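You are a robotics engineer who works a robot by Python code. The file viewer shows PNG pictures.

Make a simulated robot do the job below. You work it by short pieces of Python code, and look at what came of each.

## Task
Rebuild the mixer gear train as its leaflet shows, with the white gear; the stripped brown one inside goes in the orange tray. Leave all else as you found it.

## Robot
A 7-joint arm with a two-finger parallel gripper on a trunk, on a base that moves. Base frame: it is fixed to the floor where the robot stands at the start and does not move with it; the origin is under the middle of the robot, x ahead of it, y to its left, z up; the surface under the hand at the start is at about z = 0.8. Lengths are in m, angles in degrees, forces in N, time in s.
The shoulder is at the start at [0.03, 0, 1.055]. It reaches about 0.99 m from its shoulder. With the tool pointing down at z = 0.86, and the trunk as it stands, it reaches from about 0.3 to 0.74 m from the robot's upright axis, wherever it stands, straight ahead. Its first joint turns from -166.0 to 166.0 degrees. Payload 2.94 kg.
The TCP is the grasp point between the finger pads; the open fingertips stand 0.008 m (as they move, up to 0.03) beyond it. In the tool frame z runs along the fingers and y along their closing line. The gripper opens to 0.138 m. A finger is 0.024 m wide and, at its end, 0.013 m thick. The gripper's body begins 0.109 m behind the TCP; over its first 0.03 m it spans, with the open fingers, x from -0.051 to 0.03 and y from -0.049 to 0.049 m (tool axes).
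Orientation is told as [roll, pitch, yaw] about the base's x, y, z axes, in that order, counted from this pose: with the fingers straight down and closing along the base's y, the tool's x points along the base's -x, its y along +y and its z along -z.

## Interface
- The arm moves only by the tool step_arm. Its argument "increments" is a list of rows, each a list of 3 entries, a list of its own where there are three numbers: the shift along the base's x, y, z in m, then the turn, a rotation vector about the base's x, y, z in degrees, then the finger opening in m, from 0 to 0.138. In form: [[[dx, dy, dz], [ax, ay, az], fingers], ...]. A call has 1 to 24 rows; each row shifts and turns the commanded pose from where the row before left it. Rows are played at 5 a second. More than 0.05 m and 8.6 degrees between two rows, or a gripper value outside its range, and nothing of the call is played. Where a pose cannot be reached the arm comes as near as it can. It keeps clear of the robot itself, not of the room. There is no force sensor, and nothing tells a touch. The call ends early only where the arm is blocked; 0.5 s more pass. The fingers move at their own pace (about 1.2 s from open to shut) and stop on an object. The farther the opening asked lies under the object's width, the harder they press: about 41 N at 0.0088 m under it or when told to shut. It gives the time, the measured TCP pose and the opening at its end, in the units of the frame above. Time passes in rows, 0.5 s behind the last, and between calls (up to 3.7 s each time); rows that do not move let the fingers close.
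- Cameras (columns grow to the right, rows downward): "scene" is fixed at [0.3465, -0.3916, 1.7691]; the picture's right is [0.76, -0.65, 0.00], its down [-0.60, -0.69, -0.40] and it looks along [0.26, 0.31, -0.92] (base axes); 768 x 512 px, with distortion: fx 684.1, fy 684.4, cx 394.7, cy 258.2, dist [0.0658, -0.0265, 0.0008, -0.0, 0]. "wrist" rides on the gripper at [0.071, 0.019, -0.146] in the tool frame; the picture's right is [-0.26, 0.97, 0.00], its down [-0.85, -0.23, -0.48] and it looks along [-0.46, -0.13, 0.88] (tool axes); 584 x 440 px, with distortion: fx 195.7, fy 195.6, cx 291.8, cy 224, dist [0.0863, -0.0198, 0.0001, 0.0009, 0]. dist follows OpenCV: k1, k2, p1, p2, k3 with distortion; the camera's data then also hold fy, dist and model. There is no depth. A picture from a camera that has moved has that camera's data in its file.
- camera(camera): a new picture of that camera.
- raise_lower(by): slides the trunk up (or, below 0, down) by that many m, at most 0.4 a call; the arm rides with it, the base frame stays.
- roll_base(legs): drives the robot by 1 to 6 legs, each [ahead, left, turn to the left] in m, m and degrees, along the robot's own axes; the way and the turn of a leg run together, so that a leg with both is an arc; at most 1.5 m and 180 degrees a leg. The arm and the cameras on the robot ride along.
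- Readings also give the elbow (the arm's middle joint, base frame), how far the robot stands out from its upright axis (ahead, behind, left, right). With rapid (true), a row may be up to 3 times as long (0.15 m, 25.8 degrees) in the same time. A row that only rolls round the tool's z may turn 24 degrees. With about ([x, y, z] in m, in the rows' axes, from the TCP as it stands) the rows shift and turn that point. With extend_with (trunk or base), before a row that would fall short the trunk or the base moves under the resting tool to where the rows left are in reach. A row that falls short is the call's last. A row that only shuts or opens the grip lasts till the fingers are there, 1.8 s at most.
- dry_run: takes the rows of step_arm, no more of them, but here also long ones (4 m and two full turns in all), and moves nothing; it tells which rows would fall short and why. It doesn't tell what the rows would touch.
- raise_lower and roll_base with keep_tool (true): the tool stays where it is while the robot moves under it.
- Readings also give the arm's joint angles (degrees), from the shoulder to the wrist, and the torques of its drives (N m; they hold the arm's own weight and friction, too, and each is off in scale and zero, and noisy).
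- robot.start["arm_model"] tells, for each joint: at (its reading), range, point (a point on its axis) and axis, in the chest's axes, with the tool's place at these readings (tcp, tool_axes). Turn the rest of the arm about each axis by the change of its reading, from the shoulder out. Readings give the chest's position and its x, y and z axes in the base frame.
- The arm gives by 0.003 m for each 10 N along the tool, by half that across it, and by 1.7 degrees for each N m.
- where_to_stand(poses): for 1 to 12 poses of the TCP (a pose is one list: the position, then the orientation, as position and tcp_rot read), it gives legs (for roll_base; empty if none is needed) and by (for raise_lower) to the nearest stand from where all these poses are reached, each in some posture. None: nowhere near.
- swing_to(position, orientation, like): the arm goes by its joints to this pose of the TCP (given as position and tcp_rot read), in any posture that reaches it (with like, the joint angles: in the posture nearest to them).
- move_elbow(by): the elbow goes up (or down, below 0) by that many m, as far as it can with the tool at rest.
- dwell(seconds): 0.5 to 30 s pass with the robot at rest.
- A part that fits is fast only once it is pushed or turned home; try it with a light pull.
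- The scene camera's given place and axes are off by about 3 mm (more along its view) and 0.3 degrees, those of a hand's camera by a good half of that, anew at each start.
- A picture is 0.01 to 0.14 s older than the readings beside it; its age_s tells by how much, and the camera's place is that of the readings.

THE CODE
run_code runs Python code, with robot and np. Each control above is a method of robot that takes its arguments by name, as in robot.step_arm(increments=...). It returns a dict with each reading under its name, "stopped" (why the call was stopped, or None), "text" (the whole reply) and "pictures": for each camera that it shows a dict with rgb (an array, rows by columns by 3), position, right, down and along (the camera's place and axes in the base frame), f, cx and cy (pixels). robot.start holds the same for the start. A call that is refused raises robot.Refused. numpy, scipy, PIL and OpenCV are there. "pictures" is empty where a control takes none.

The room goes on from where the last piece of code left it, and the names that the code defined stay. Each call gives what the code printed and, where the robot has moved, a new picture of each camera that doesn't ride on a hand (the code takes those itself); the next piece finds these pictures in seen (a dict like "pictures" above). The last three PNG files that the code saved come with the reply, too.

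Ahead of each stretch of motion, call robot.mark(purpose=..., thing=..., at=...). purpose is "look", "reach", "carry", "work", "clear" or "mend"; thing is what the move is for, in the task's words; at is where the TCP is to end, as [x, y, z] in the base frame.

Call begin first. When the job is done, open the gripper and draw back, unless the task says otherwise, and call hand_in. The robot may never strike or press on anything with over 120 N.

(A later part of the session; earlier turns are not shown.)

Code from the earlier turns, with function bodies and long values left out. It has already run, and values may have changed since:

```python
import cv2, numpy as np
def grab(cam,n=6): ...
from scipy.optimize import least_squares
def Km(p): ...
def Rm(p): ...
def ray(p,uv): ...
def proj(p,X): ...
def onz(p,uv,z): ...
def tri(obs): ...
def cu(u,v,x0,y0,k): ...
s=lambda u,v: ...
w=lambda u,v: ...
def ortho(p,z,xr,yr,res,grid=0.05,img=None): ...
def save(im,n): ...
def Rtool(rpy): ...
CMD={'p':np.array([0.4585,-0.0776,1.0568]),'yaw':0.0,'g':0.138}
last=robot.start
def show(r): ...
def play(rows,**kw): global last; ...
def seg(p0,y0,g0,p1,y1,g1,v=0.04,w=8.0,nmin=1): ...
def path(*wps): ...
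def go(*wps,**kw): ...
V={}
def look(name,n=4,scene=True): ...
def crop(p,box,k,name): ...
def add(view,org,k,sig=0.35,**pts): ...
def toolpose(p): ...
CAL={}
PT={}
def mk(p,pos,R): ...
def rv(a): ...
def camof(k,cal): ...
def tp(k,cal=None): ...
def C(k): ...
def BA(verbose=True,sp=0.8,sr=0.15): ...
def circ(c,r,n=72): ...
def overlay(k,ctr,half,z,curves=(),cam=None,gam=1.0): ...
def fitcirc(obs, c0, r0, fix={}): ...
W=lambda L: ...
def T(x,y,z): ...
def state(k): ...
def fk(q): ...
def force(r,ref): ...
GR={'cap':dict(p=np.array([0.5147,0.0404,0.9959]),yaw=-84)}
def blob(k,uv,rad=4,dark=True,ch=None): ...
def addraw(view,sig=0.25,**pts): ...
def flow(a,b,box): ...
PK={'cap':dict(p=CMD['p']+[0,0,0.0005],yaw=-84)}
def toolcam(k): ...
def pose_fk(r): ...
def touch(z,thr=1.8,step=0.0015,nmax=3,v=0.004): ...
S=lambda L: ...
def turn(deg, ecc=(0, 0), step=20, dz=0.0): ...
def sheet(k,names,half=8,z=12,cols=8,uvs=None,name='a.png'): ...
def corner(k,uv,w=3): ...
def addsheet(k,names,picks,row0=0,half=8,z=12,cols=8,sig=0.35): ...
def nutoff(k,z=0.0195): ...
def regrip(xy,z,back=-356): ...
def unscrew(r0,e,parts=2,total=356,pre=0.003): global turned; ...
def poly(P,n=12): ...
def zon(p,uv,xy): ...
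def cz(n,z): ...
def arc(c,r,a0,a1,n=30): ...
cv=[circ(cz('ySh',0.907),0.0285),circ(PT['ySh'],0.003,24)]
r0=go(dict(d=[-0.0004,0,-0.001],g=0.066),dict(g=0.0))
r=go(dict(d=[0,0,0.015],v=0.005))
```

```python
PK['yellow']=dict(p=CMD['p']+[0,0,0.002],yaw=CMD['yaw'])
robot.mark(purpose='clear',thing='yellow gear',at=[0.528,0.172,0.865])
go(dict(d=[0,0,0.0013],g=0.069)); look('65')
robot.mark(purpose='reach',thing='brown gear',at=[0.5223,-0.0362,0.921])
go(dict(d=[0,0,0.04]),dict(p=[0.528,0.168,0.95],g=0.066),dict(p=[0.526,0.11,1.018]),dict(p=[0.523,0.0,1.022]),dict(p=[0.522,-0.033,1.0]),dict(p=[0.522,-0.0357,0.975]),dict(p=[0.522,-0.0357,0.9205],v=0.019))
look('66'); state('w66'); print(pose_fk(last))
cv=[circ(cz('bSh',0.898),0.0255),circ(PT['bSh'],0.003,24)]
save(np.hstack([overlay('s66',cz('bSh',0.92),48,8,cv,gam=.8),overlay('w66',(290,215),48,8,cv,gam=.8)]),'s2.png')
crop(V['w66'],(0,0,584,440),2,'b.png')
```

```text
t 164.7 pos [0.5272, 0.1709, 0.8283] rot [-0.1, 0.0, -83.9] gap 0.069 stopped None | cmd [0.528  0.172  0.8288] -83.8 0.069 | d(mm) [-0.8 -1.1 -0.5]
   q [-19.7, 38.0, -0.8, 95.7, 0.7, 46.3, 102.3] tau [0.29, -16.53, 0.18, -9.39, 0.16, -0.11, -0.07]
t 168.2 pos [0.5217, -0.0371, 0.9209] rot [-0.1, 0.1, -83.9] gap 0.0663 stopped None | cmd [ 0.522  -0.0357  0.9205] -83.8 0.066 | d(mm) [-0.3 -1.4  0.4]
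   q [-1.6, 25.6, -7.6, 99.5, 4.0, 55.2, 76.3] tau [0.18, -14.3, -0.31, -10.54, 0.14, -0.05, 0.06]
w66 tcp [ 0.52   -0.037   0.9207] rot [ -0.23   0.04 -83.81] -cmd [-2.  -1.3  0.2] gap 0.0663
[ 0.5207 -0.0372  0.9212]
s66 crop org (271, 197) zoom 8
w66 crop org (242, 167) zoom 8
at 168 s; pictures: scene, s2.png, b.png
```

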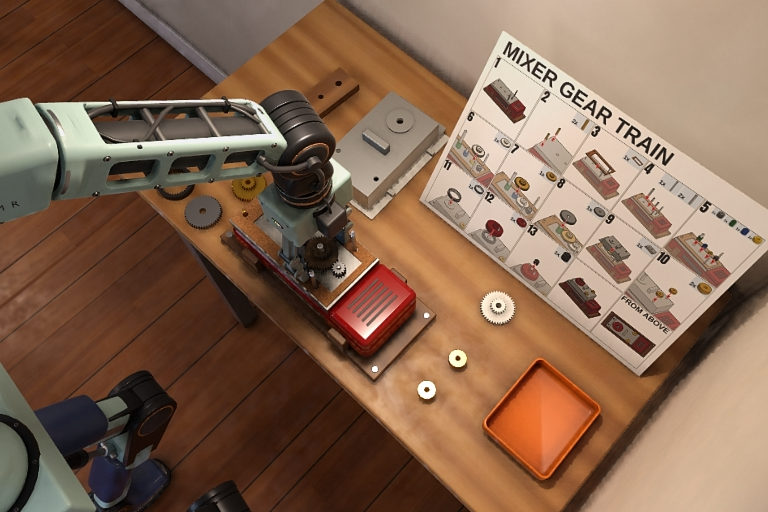

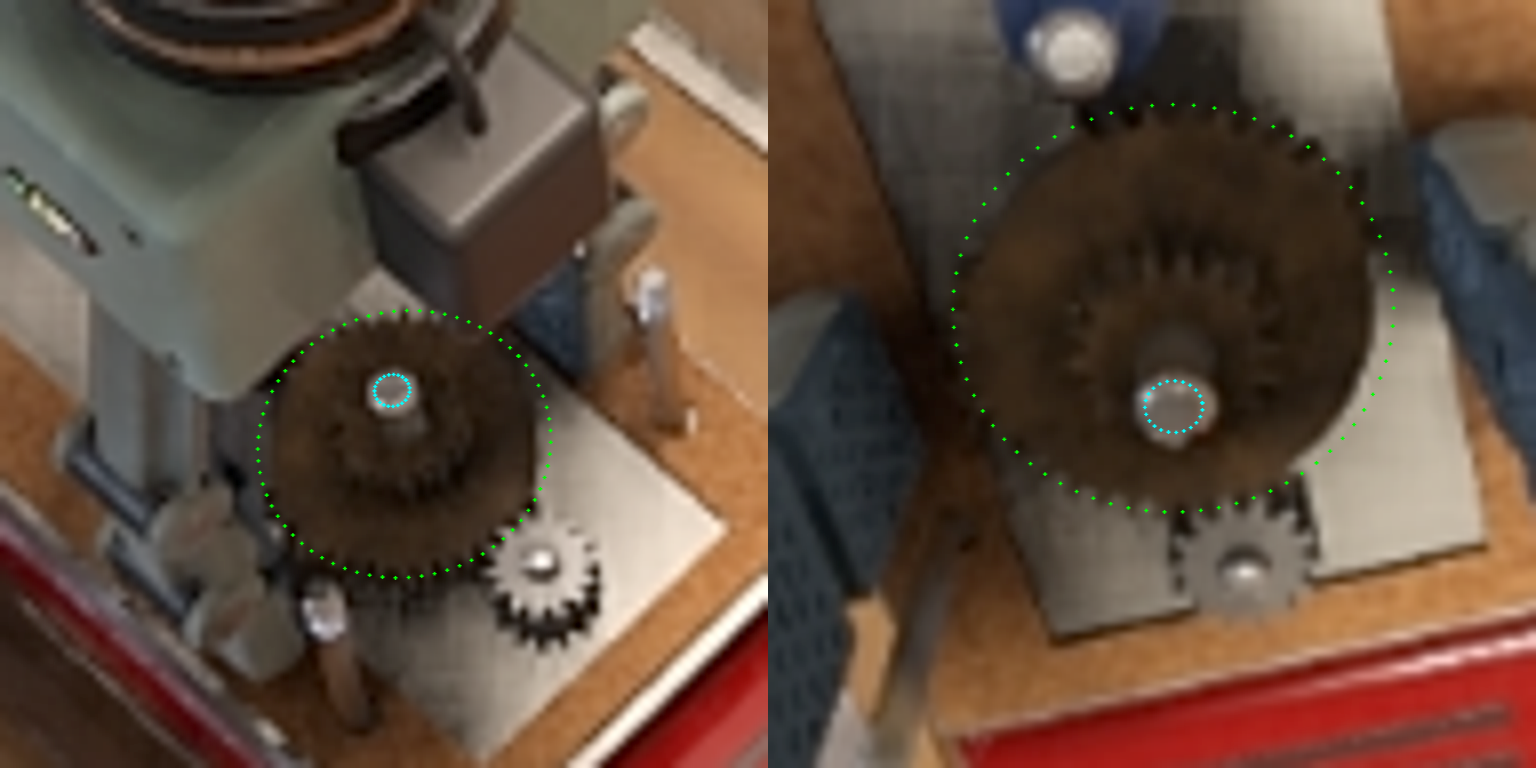

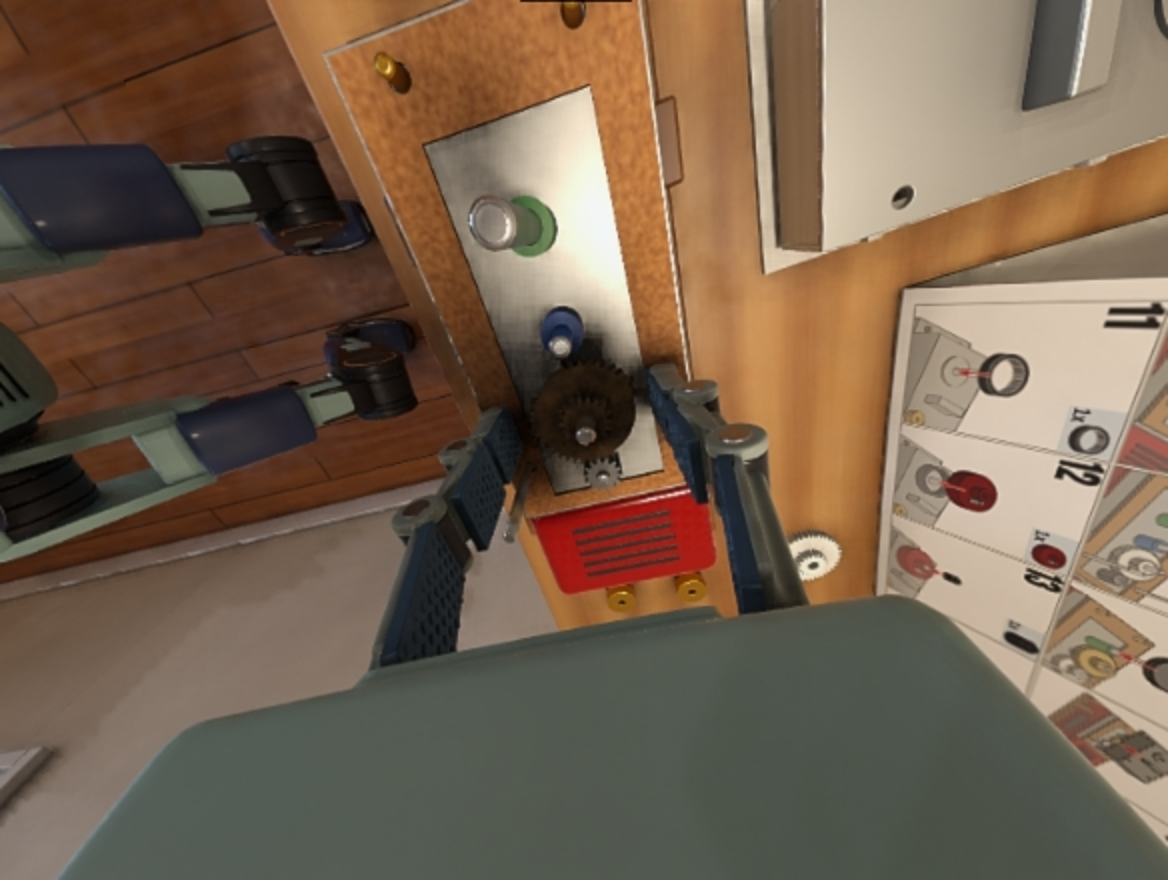

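```python
print(onz(toolcam('w66'),cu(1175-768,410,242,167,8),0.921-0.920))
r0=go(dict(d=[0.0016,0.0006,-0.0003],g=0.06),dict(g=0.0)); look('67'); state('w67'); print(pose_fk(r0))
GR['brown']=dict(p=CMD['p'].copy(),yaw=CMD['yaw'])
robot.mark(purpose='carry',thing='brown gear',at=[0.617,-0.385,0.835])
r=go(dict(d=[-0.0005,0,0.014],v=0.005)); force(r,r0); print(pose_fk(r)); look('68')
r=go(dict(d=[0,0,0.021],v=0.007)); force(r,r0); print(pose_fk(r)); look('69')
save(np.vstack([np.hstack([overlay('s'+k,cz('bSh',0.92),48,8,gam=.6),overlay('w'+k,(290,215),48,8,gam=.6)]) for k in ['68','69']]),'s2.png')
for uv in [(540,358),(602,408),(543,481),(483,425)]: print('tray',onz(C('s69'),uv,0.822))
```

```text
[0.     0.0024 0.001 ]
t 169.3 pos [0.5231, -0.0359, 0.9202] rot [-0.1, 0.0, -83.9] gap 0.0467 stopped None | cmd [ 0.5236 -0.0351  0.9202] -83.8 0.0 | d(mm) [-0.5 -0.8 -0. ]
   q [-0.2, 25.8, -5.6, 99.1, 3.0, 55.2, 77.3] tau [0.1, -13.91, -0.13, -11.24, 0.11, -0.02, -0.1]
w67 tcp [ 0.5226 -0.0345  0.9214] rot [ -0.16   0.04 -83.83] -cmd [-1.   0.6  1.2] gap 0.0467
[ 0.5231 -0.0357  0.921 ]
t 170.3 pos [0.5235, -0.0358, 0.9328] rot [0.0, 0.0, -83.9] gap 0.0467 stopped None | cmd [ 0.5231 -0.0351  0.9342] -83.8 0.0 | d(mm) [ 0.4 -0.7 -1.4]
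   q [-0.3, 24.8, -5.7, 98.2, 2.9, 57.1, 77.3] tau [0.28, -13.35, -0.24, -11.11, 0.12, -0.04, -0.11]
   force by hand on thing ~ [ 0.4 -0.3 -1.1] tau7 -0.01
[ 0.5232 -0.0355  0.9345]
t 171.2 pos [0.5221, -0.037, 0.9561] rot [-0.1, 0.0, -83.9] gap 0.0467 stopped None | cmd [ 0.5231 -0.0351  0.9552] -83.8 0.0 | d(mm) [-1.  -1.9  0.9]
   q [-0.3, 23.2, -5.9, 96.7, 2.7, 60.2, 77.4] tau [0.01, -13.45, 0.1, -11.94, 0.15, 0.04, -0.11]
   force by hand on thing ~ [ 1.5  0.2 -0.8] tau7 -0.01
[ 0.5226 -0.037   0.9566]
s68 crop org (271, 197) zoom 8
w68 crop org (242, 167) zoom 8
s69 crop org (271, 197) zoom 8
w69 crop org (242, 167) zoom 8
tray [ 0.671  -0.3371  0.822 ]
tray [ 0.6849 -0.441   0.822 ]
tray [ 0.5548 -0.4549  0.822 ]
tray [ 0.5449 -0.3518  0.822 ]
at 171 s; pictures: scene, s2.png
```

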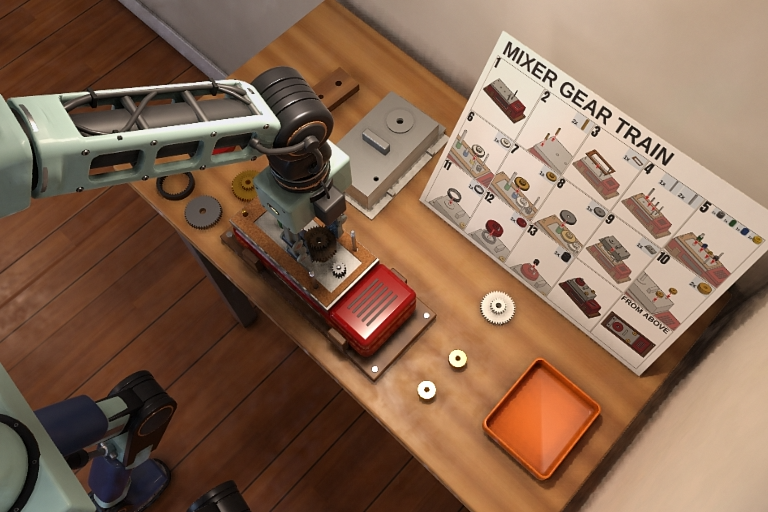

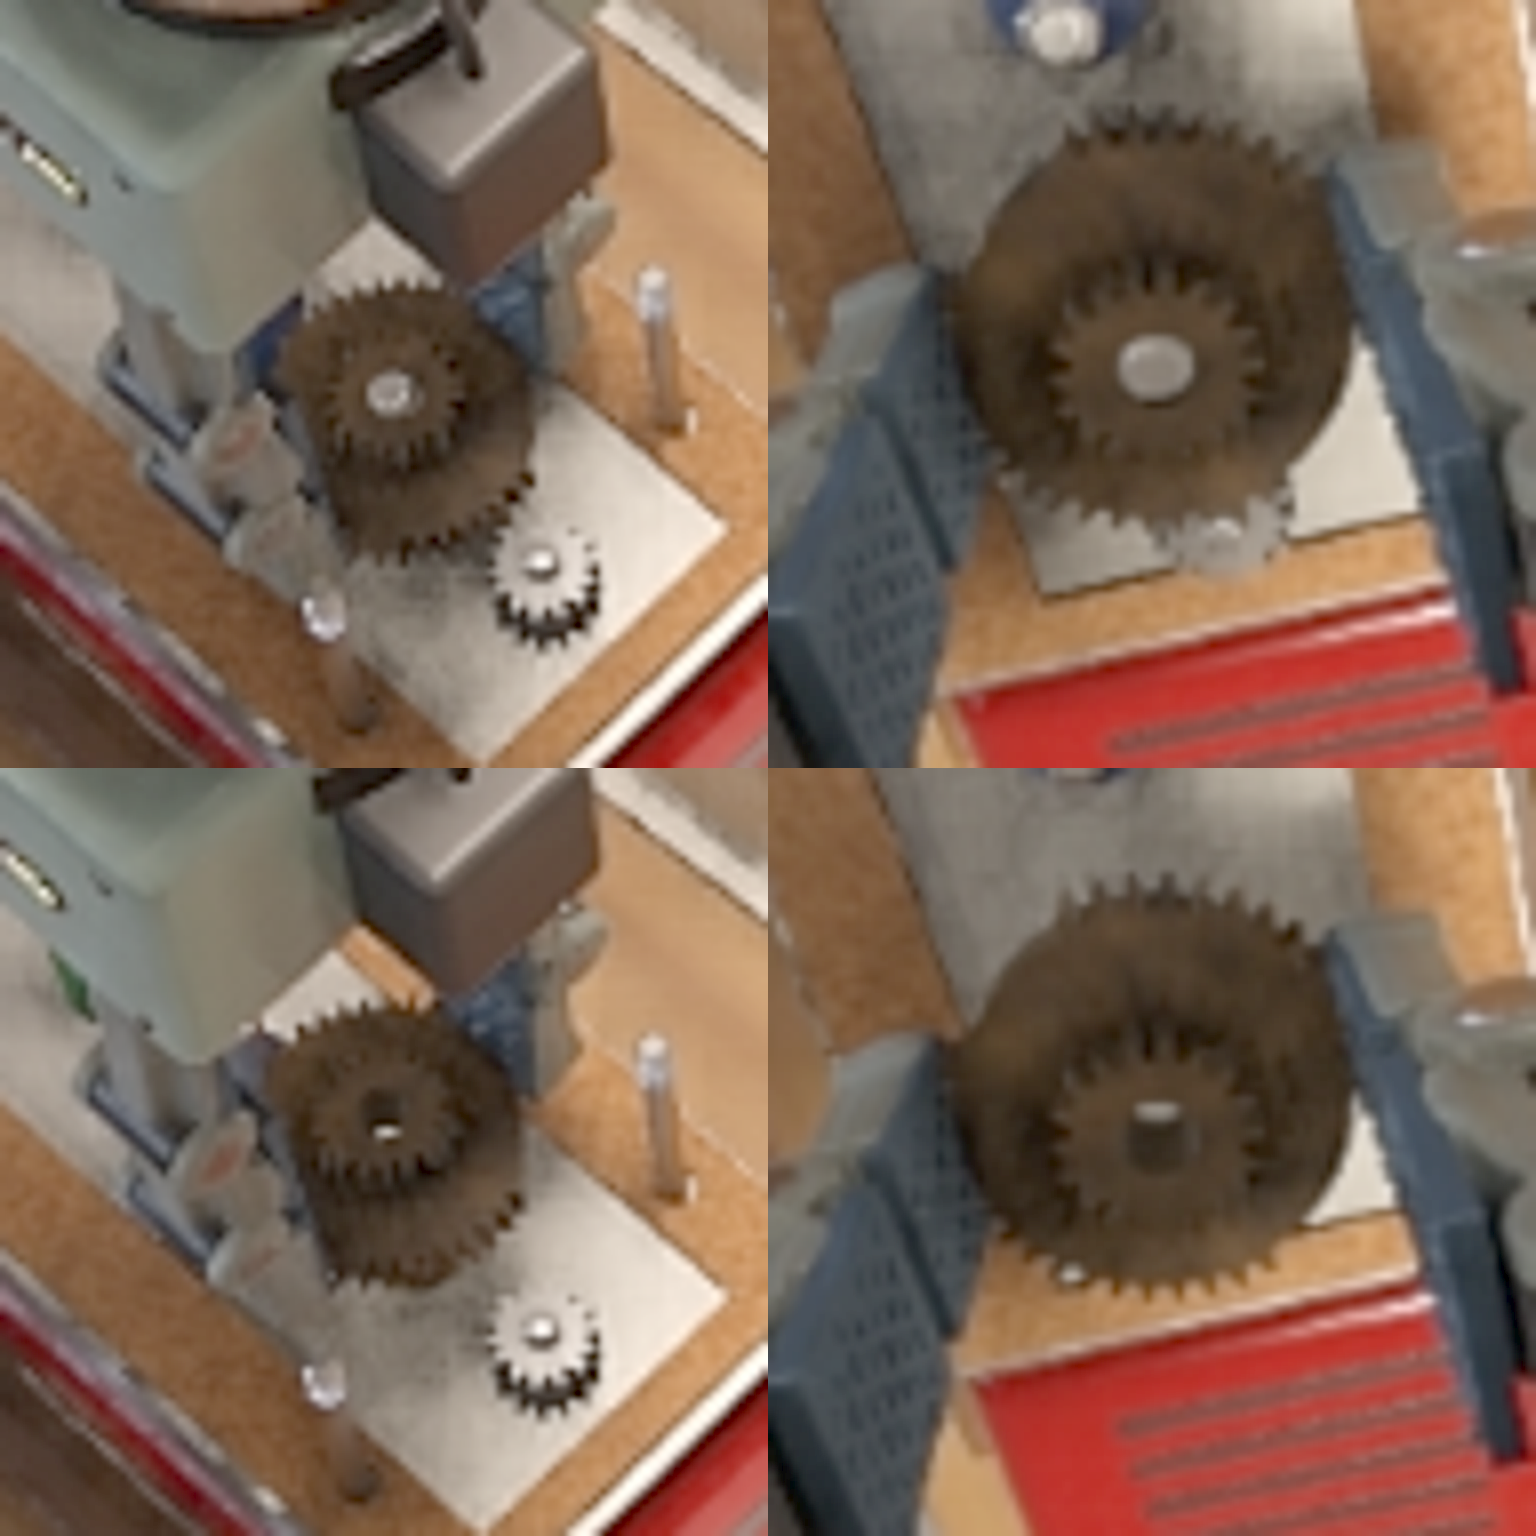

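```python
rows=path(dict(d=[0,0,0.038],v=0.02),dict(p=[0.535,-0.08,1.002]),dict(p=[0.572,-0.24,0.985]),dict(p=[0.603,-0.365,0.92]),dict(p=[0.610,-0.393,0.88]),dict(p=[0.610,-0.393,0.842],v=0.013))
print(robot.dry_run(increments=[[list(map(float,a)),list(map(float,b)),c] for a,b,c in rows])['text'])
play(rows); look('70',n=8); state('w70')
crop(V['s70'],(250,180,365,295),12,'s1.png'); crop(V['w70'],(0,0,584,440),2,'b.png')
```

```text
every row is in reach
t 175.3 pos [0.6096, -0.3909, 0.8413] rot [-0.1, 0.0, -83.9] gap 0.0467 stopped None | cmd [ 0.61  -0.393  0.842] -83.8 0.0 | d(mm) [-0.4  2.1 -0.7]
   q [31.6, 69.8, -9.3, 31.4, 8.9, 79.1, 47.4] tau [0.44, -23.02, 0.04, -12.02, 0.17, -0.04, -0.11]
w70 tcp [ 0.6095 -0.3908  0.842 ] rot [ -0.21   0.04 -83.9 ] -cmd [-0.5  2.2 -0. ] gap 0.0467
at 175 s; pictures: scene, s1.png, b.png
```

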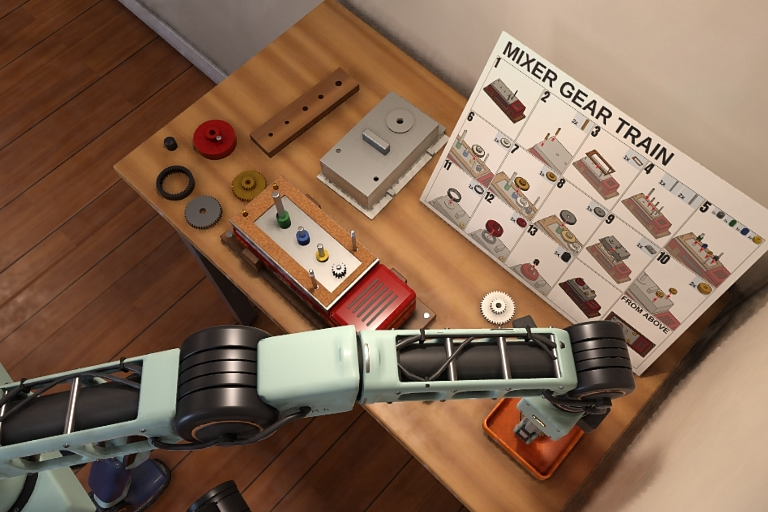

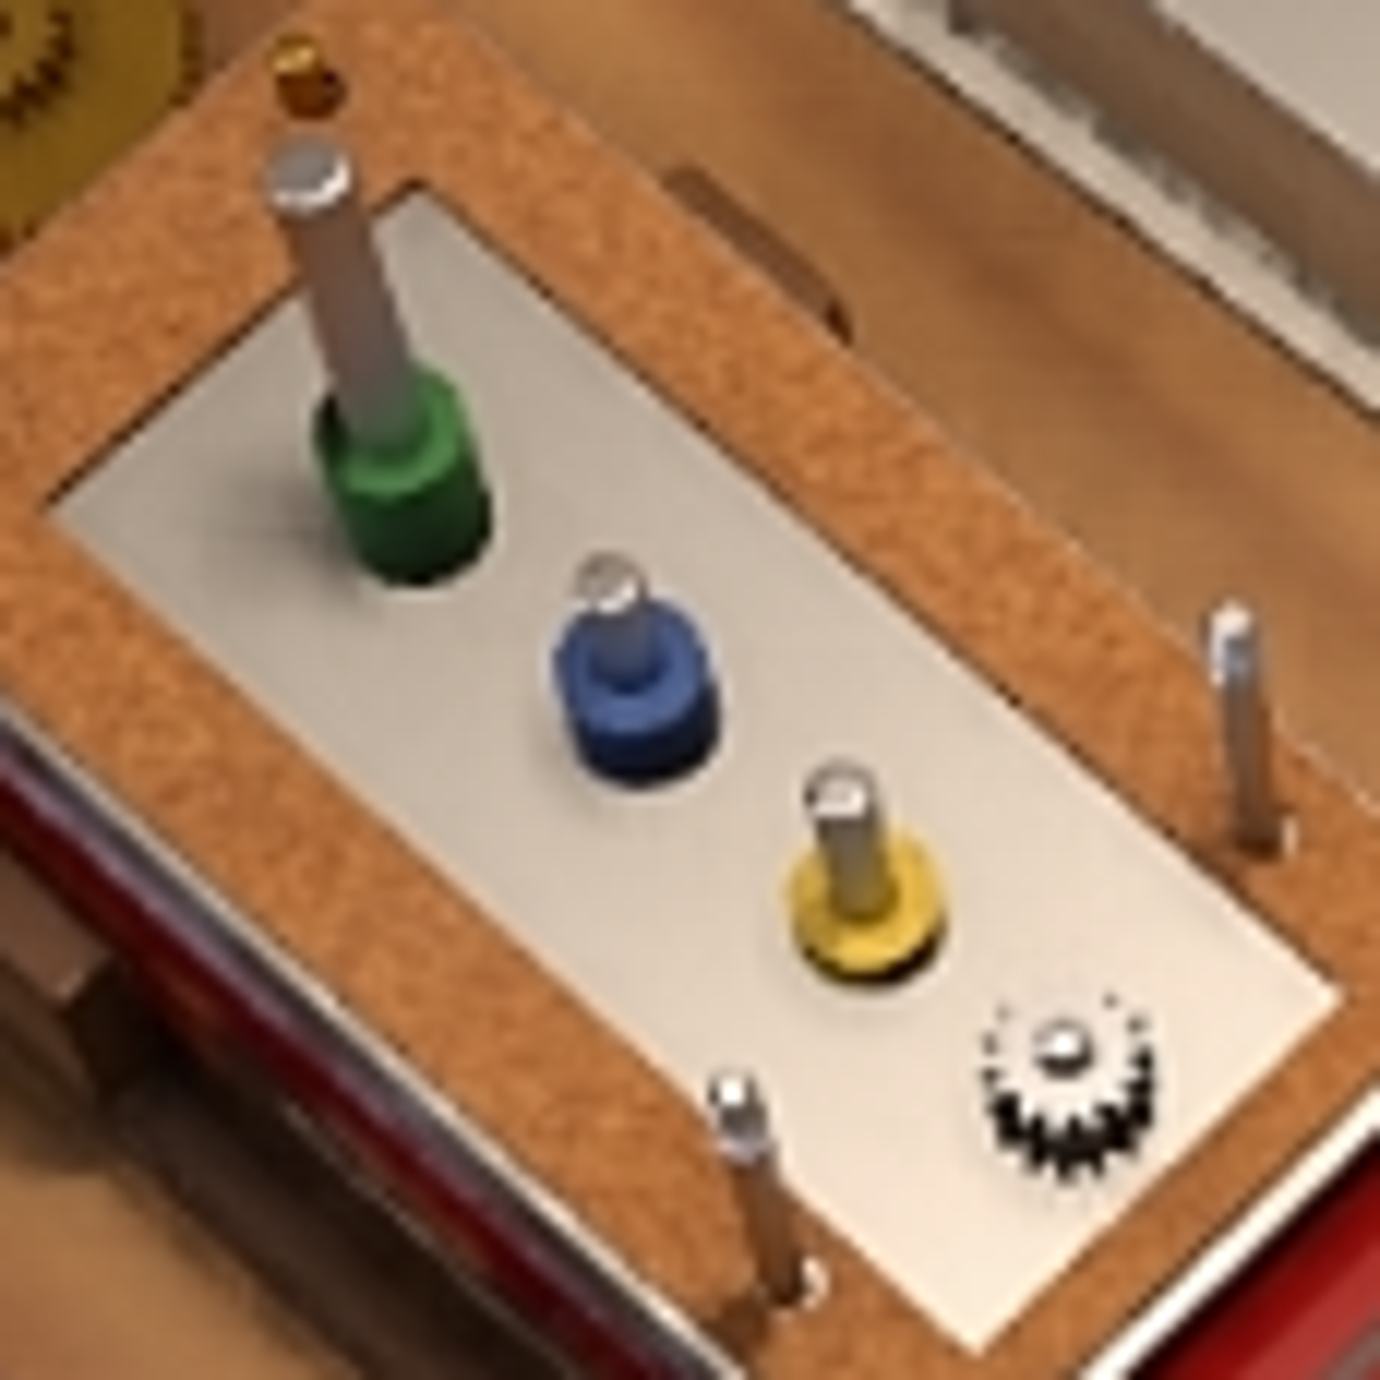

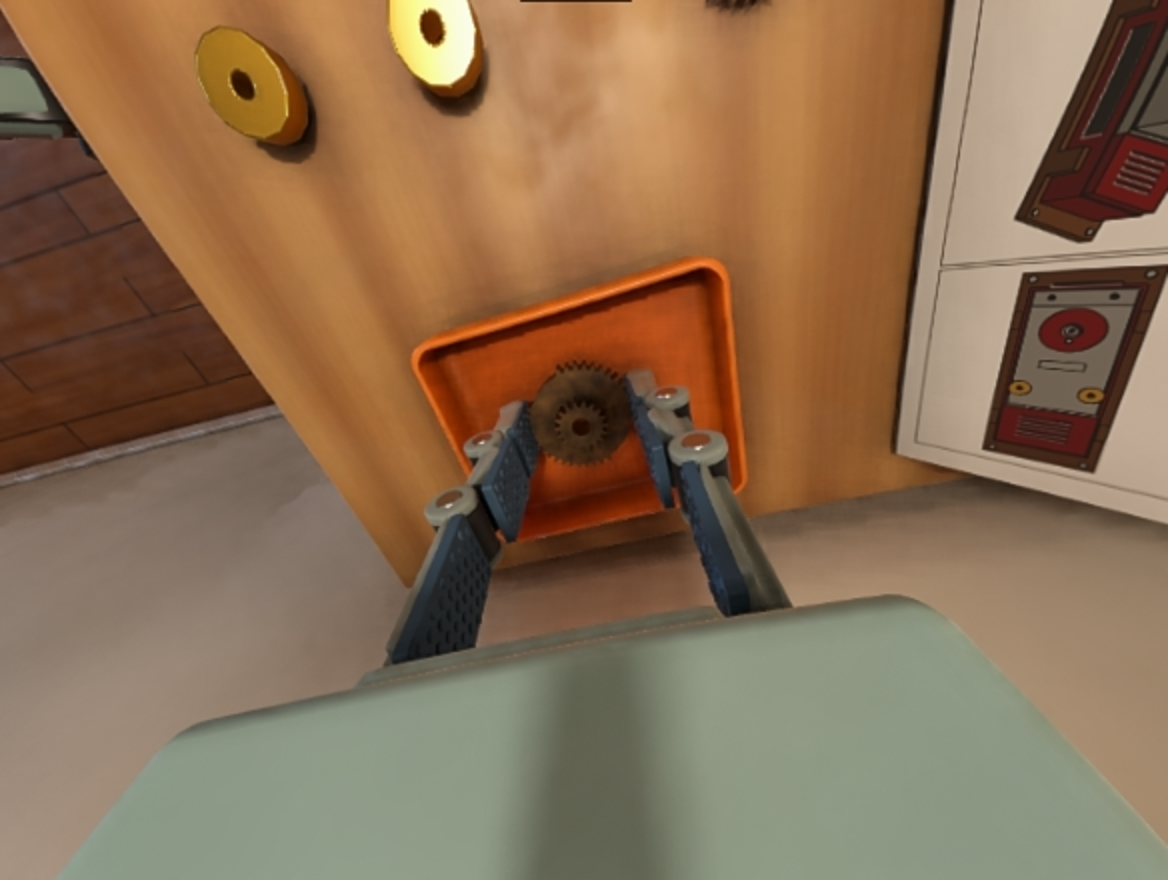

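```python
touch(0.8315,nmax=3)
robot.mark(purpose='clear',thing='brown gear',at=[0.61,-0.393,0.875])
go(dict(d=[0,0,0.001],g=0.063)); look('71',scene=False)
robot.mark(purpose='reach',thing='white gear',at=[0.685,-0.2404,0.83])
rows=path(dict(d=[0,0,0.045],v=0.023),dict(p=[0.635,-0.34,0.895],yaw=-68,g=0.068),dict(p=[0.675,-0.26,0.893],yaw=-45),dict(p=[0.685,-0.2408,0.872],yaw=-39),dict(p=[0.685,-0.2408,0.832],v=0.014))
print(robot.dry_run(increments=[[list(map(float,a)),list(map(float,b)),c] for a,b,c in rows])['text'])
play(rows); look('72',n=8); state('w72'); print(pose_fk(last))
save(np.hstack([overlay('s72',(497,306),48,8),overlay('w72',(290,215),48,8)]),'s2.png'); crop(V['w72'],(0,0,584,440),2,'b.png')
```

```text
t 176.0 pos [0.6089, -0.3914, 0.8333] rot [-0.1, 0.0, -83.9] gap 0.0467 stopped None | cmd [ 0.61   -0.393   0.8315] -83.8 0.0 | d(mm) [-1.1  1.6  1.8]
   q [31.6, 70.2, -9.3, 32.1, 8.9, 78.1, 47.3] tau [-0.17, -19.89, -0.44, -9.94, 0.07, -0.1, -0.03]
   force by hand on thing ~ [-0.5  0.5 -4.5] tau7 0.08
t 176.8 pos [0.6102, -0.3933, 0.8326] rot [-0.1, 0.0, -83.9] gap 0.0628 stopped None | cmd [ 0.61   -0.393   0.8325] -83.8 0.063 | d(mm) [ 0.2 -0.3  0.1]
   q [31.6, 70.4, -9.3, 31.7, 8.9, 78.3, 47.3] tau [0.32, -22.95, -0.34, -11.67, 0.13, -0.06, -0.13]
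every row is in reach
t 179.5 pos [0.6859, -0.2389, 0.8329] rot [0.1, 0.0, -39.2] gap 0.0677 stopped None | cmd [ 0.685  -0.2408  0.832 ] -39.0 0.068 | d(mm) [0.9 1.9 0.9]
   q [19.0, 69.2, -3.8, 33.9, 3.7, 76.9, 18.0] tau [0.02, -21.95, -0.06, -12.36, 0.11, 0.13, 0.0]
w72 tcp [ 0.6851 -0.2384  0.8324] rot [ -0.06  -0.06 -39.17] -cmd [0.1 2.4 0.4] gap 0.0677
[ 0.6857 -0.2394  0.8334]
s72 crop org (449, 258) zoom 8
w72 crop org (242, 167) zoom 8
at 179 s; pictures: scene, s2.png, b.png
```

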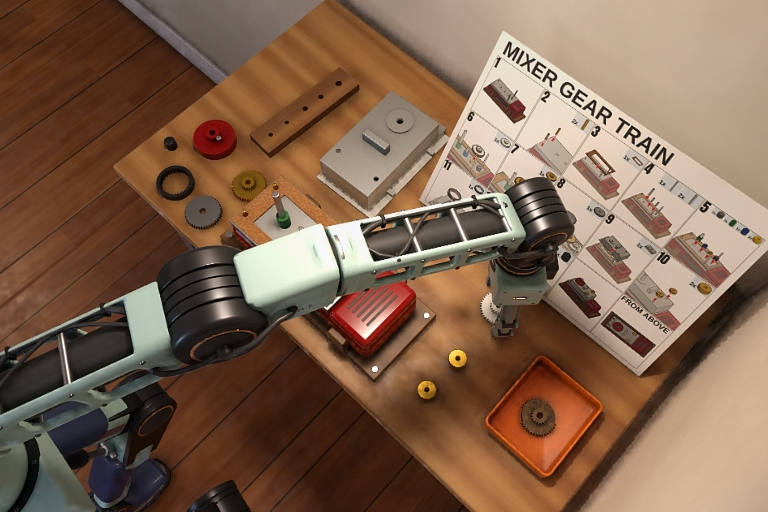

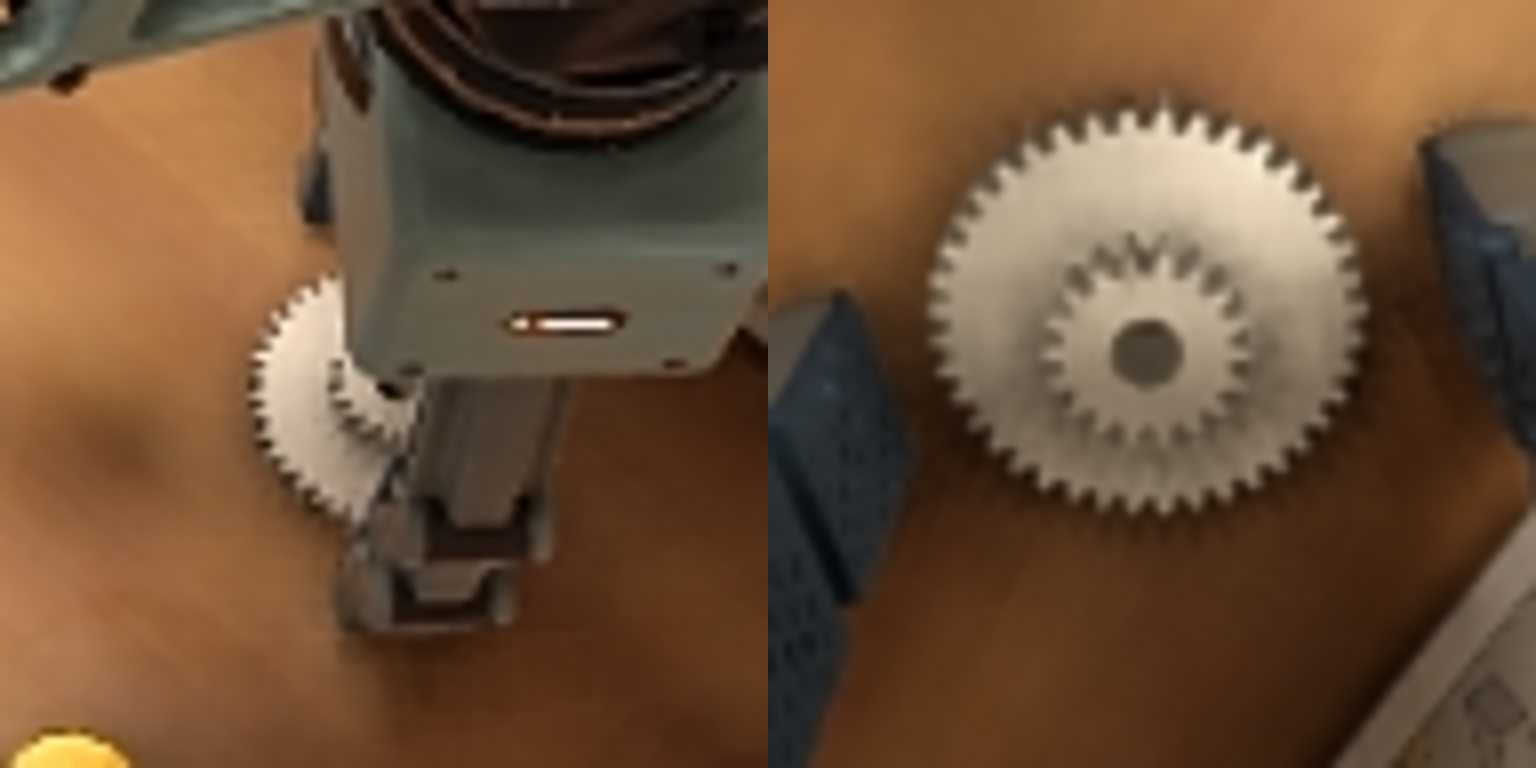

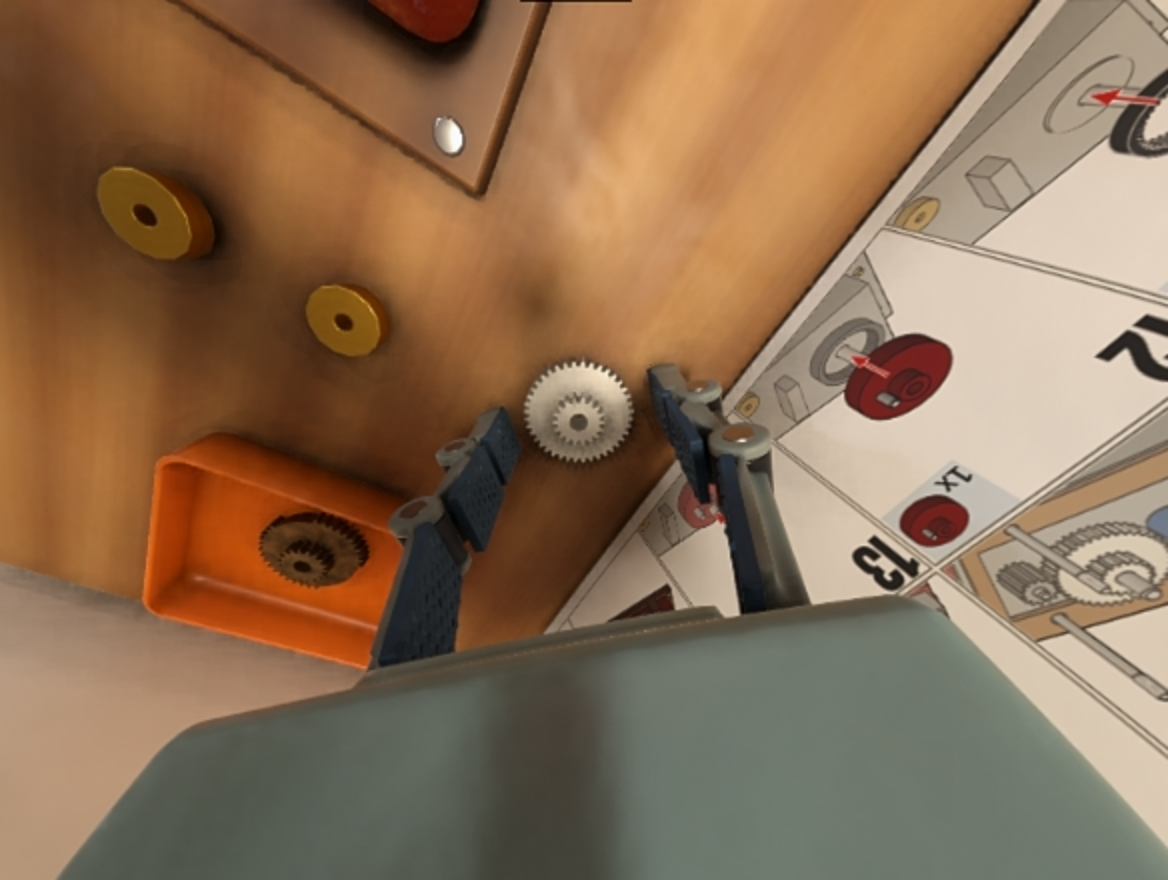

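```python
uv=blob('w72',cu(1147-768,352,242,167,8),6); X=onz(toolcam('w72'),uv,0.018); print(uv,X)
dv=Rtool([0,0,CMD['yaw']])@np.array([X[0],X[1],0]); print(dv)
r0=go(dict(d=dv+[0,0,-0.0025],g=0.06),dict(g=0.0)); look('73',n=8); state('w73'); print(pose_fk(r0))
save(np.hstack([overlay('w68',(290,215),48,8),overlay('w73',(290,215),48,8)]),'s2.png')
```

```text
[288.8237 210.8184] [-0.0004 -0.001   0.018 ]
[-0.0003 -0.0011  0.    ]
t 180.3 pos [0.6837, -0.2408, 0.8302] rot [0.1, 0.0, -39.2] gap 0.0479 stopped None | cmd [ 0.6847 -0.2419  0.8295] -39.0 0.0 | d(mm) [-1.   1.1  0.7]
   q [19.2, 69.3, -3.8, 34.1, 3.7, 76.6, 17.8] tau [0.1, -22.54, -0.25, -11.46, 0.07, 0.0, -0.06]
w73 tcp [ 0.6836 -0.2406  0.8309] rot [ -0.1   -0.11 -39.07] -cmd [-1.1  1.3  1.4] gap 0.0479
[ 0.6847 -0.2418  0.831 ]
w68 crop org (242, 167) zoom 8
w73 crop org (242, 167) zoom 8
at 180 s; pictures: scene, s2.png
```

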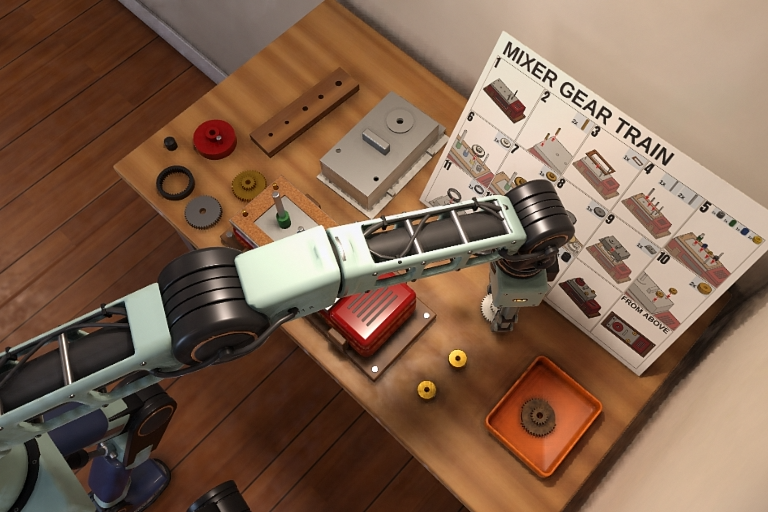

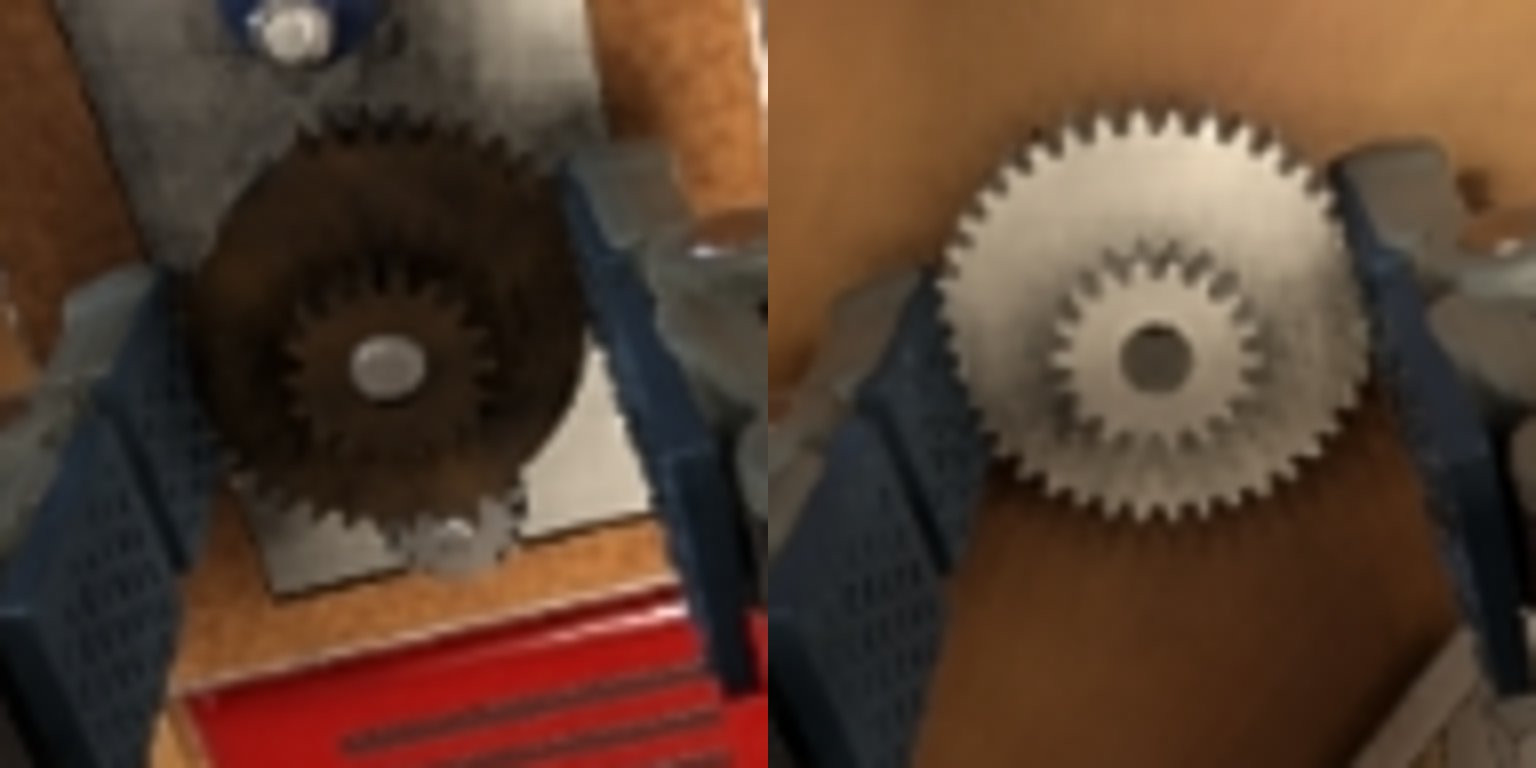

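```python
from scipy import ndimage as ndi
th=np.radians(6.2); MU=np.array([np.cos(th),np.sin(th),0]); MV=np.array([-np.sin(th),np.cos(th),0]); MO=np.array([0.514,0.0403,0])
def mixpt(u,v,z): return MO+np.multiply.outer(u,MU)+np.multiply.outer(v,MV)+np.multiply.outer(z+0*np.asarray(u,float),[0,0,1.])
def grid(u0,u1,v0,v1,s):
    u,v=np.meshgrid(np.arange(u0,u1,s),np.arange(v0,v1,s)); return u.ravel(),v.ravel()
u,v=grid(-0.051,0.051,-0.137,0.062,0.0008); m=~((abs(u)<0.027)&(v>-0.121)&(v<0.030)); P_gasket=mixpt(u[m],v[m],0.885)
# leaflet plane from two views
L=[tri([(C('s70'),cu(918,1425,410,20,4)),(C('w70'),cu(893,455,0,0,2))])[0],PT['leafBL']]
print(L)
TL=None
def hp(k):
    p=V[k]
    if 'hp' not in p:
        g=np.log(p['f32'].mean(2)+12); p['hp']=(ndi.gaussian_filter(g,0.7)-ndi.gaussian_filter(g,2.5)).astype(np.float32)
    return p['hp']
def samp(im,uv): return ndi.map_coordinates(im,[uv[:,1],uv[:,0]],order=1,mode='nearest')
def handmask(k,held):
    tc=toolcam(k); g=V[k]['gap']/2; M=np.zeros((440,584),np.uint8)
    def hull(P): cv2.fillConvexPoly(M,cv2.convexHull(proj(tc,P).astype(np.int32)),1)
    for s in (1,-1):
        hull([[x,s*y,z] for x in(-.014,.014) for y,z in [(g-.001,.031),(g+.015,.031),(g+.024,.004),(g+.036,-.03),(g-.003,-.03)]])
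        hull([[x,s*y,z] for x in(-.016,.018) for y,z in [(g+.036,-.02),(g-.003,-.02),(0.006,-.10),(0.052,-.10)]])
    cv2.fillPoly(M,[np.array([[20,440],[85,358],[175,333],[350,299],[470,292],[584,420],[584,440]])],1)
    for P in held: hull(P)
    M[:4]=1;M[-4:]=1;M[:,:4]=1;M[:,-4:]=1
    return cv2.dilate(M,np.ones((5,5),np.uint8))
def cyl(r,z0,z1): return np.vstack([circ([0,0,z0],r,24),circ([0,0,z1],r,24)])
def boxhit(o,X,box):
    # is the segment o->X cut by the box (u0,u1,v0,v1,z0,z1) in mixer axes
    B=np.array([MU,MV,[0,0,1.]]); o_=B@(o-MO); d=(X-o)@B.T; lo=np.array(box[0::2]); hi=np.array(box[1::2])
    with np.errstate(divide='ignore',invalid='ignore'): t0=(lo-o_)/d; t1=(hi-o_)/d
    tn=np.minimum(t0,t1).max(1); tf=np.maximum(t0,t1).min(1); return (tn<tf)&(tn<0.985)&(tf>0)
def track(ref,cur,P,held_ref=(),held_cur=(),boxes=(),dbg=None,init=None,nmax=5000):
    cr=C(ref); ur=proj(cr,P); d0=CAL.get(cur,np.zeros(6)).copy() if init is None else np.array(init,float)
    def cam(d): return camof(cur,{'m':CAL['m'],cur:d})
    uc=proj(cam(d0),P); ok=np.ones(len(P),bool)
    for uv,k,h,c in((ur,ref,held_ref,cr),(uc,cur,held_cur,cam(d0))):
        ok&=(uv[:,0]>4)&(uv[:,0]<579)&(uv[:,1]>4)&(uv[:,1]<435)&(((P-c['position'])@c['along'])>0.45*np.linalg.norm(P-c['position'],axis=1))
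        ii=np.clip(np.nan_to_num(uv).round().astype(int),0,[583,439]); ok&=handmask(k,h)[ii[:,1],ii[:,0]]==0
        for b in boxes: ok&=~boxhit(c['position'],P,b)
    P=P[ok]; ur=ur[ok]; A=hp(ref); B=hp(cur); d=d0
    gy,gx=np.gradient(A); gm=samp(ndi.gaussian_filter(np.hypot(gx,gy),1.0),ur); idx=np.argsort(-gm)[:nmax]; P=P[idx]; ur=ur[idx]
    for sg in (2.0,1.0,0):
        A_=ndi.gaussian_filter(A,sg) if sg else A; B_=ndi.gaussian_filter(B,sg) if sg else B
        a=samp(A_,ur); sc=a.std()
        f=lambda x:np.r_[(samp(B_,proj(cam(x[:6]),P))*x[6]-a)/sc,x[:6]/[1.5,1.5,1.5,.2,.2,.2]*1.5]
        s=least_squares(f,np.r_[d,1.],loss='cauchy',f_scale=0.4,diff_step=None,x_scale=[1,1,1,.2,.2,.2,.1],jac=lambda x:np.array([(f(x+e)-f(x-e))/(2*np.abs(e).sum()) for e in np.diag([.1,.1,.1,.02,.02,.02,.01])]).T); d=s.x[:6]
    b=samp(B,proj(cam(d),P)); CAL[cur]=d
    print('track',ref,'->',cur,'n',len(P),'ncc',round(np.corrcoef(a,b)[0,1],3),'d',d.round(2))
    if dbg:
        im=cv2.resize(V[cur]['rgb'],None,fx=2,fy=2)
        for q in proj(cam(d),P)[::3]: cv2.circle(im,(int(q[0]*2+1),int(q[1]*2+1)),1,(0,255,0),-1)
        save(im,dbg)
    return d
def intool(k,X):
    t,Rt=tp(k); return (np.array(X)-t)@Rt
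hb=[cyl(0.027,0.012,0.032)]
for k in ['w66','w67','w69']:
    track('w68',k,P_gasket,hb,hb,dbg='a.png' if k=='w69' else None); state(k); print(pose_fk({'joint angles':V[k]['q']}))
state('w68')
sh=onz(C('w68'),cu(388,368,242,167,8),0.920); print('shaft from w68',sh,'in w66',proj(C('w66'),sh),cu(1175-768,410,242,167,8))
```

```text
[array([ 0.7648, -0.4457,  0.8026]), array([ 0.7168, -0.0272,  0.8032])]
track w68 -> w66 n 5000 ncc 0.946 d [-0.25  0.53  0.44 -0.2  -0.01 -0.  ]
w66 tcp [ 0.5197 -0.0365  0.9211] rot [ -0.24  -0.15 -83.81] -cmd [-2.3 -0.8  0.6] gap 0.0663
[ 0.5207 -0.0372  0.9212]
track w68 -> w67 n 5000 ncc 0.934 d [-0.89 -0.57 -0.98 -0.19  0.08  0.03]
w67 tcp [ 0.5217 -0.0351  0.9204] rot [ -0.26  -0.15 -83.79] -cmd [-1.9 -0.   0.2] gap 0.0467
[ 0.5231 -0.0357  0.921 ]
track w68 -> w69 n 5000 ncc 0.935 d [-0.8   0.24  0.3   0.29  0.02 -0.01]
w69 tcp [ 0.5215 -0.0368  0.9552] rot [ -0.22   0.24 -83.85] -cmd [-1.6 -1.7  0. ] gap 0.0467
[ 0.5226 -0.037   0.9566]
w68 tcp [ 0.5221 -0.0357  0.9337] rot [ -0.18  -0.07 -83.81] -cmd [-1.  -0.6 -0.5] gap 0.0467
shaft from w68 [ 0.5223 -0.0362  0.92  ] in w66 [[292.6649 217.6904]] [292.4375 217.8125]
at 180 s; pictures: a.png
```

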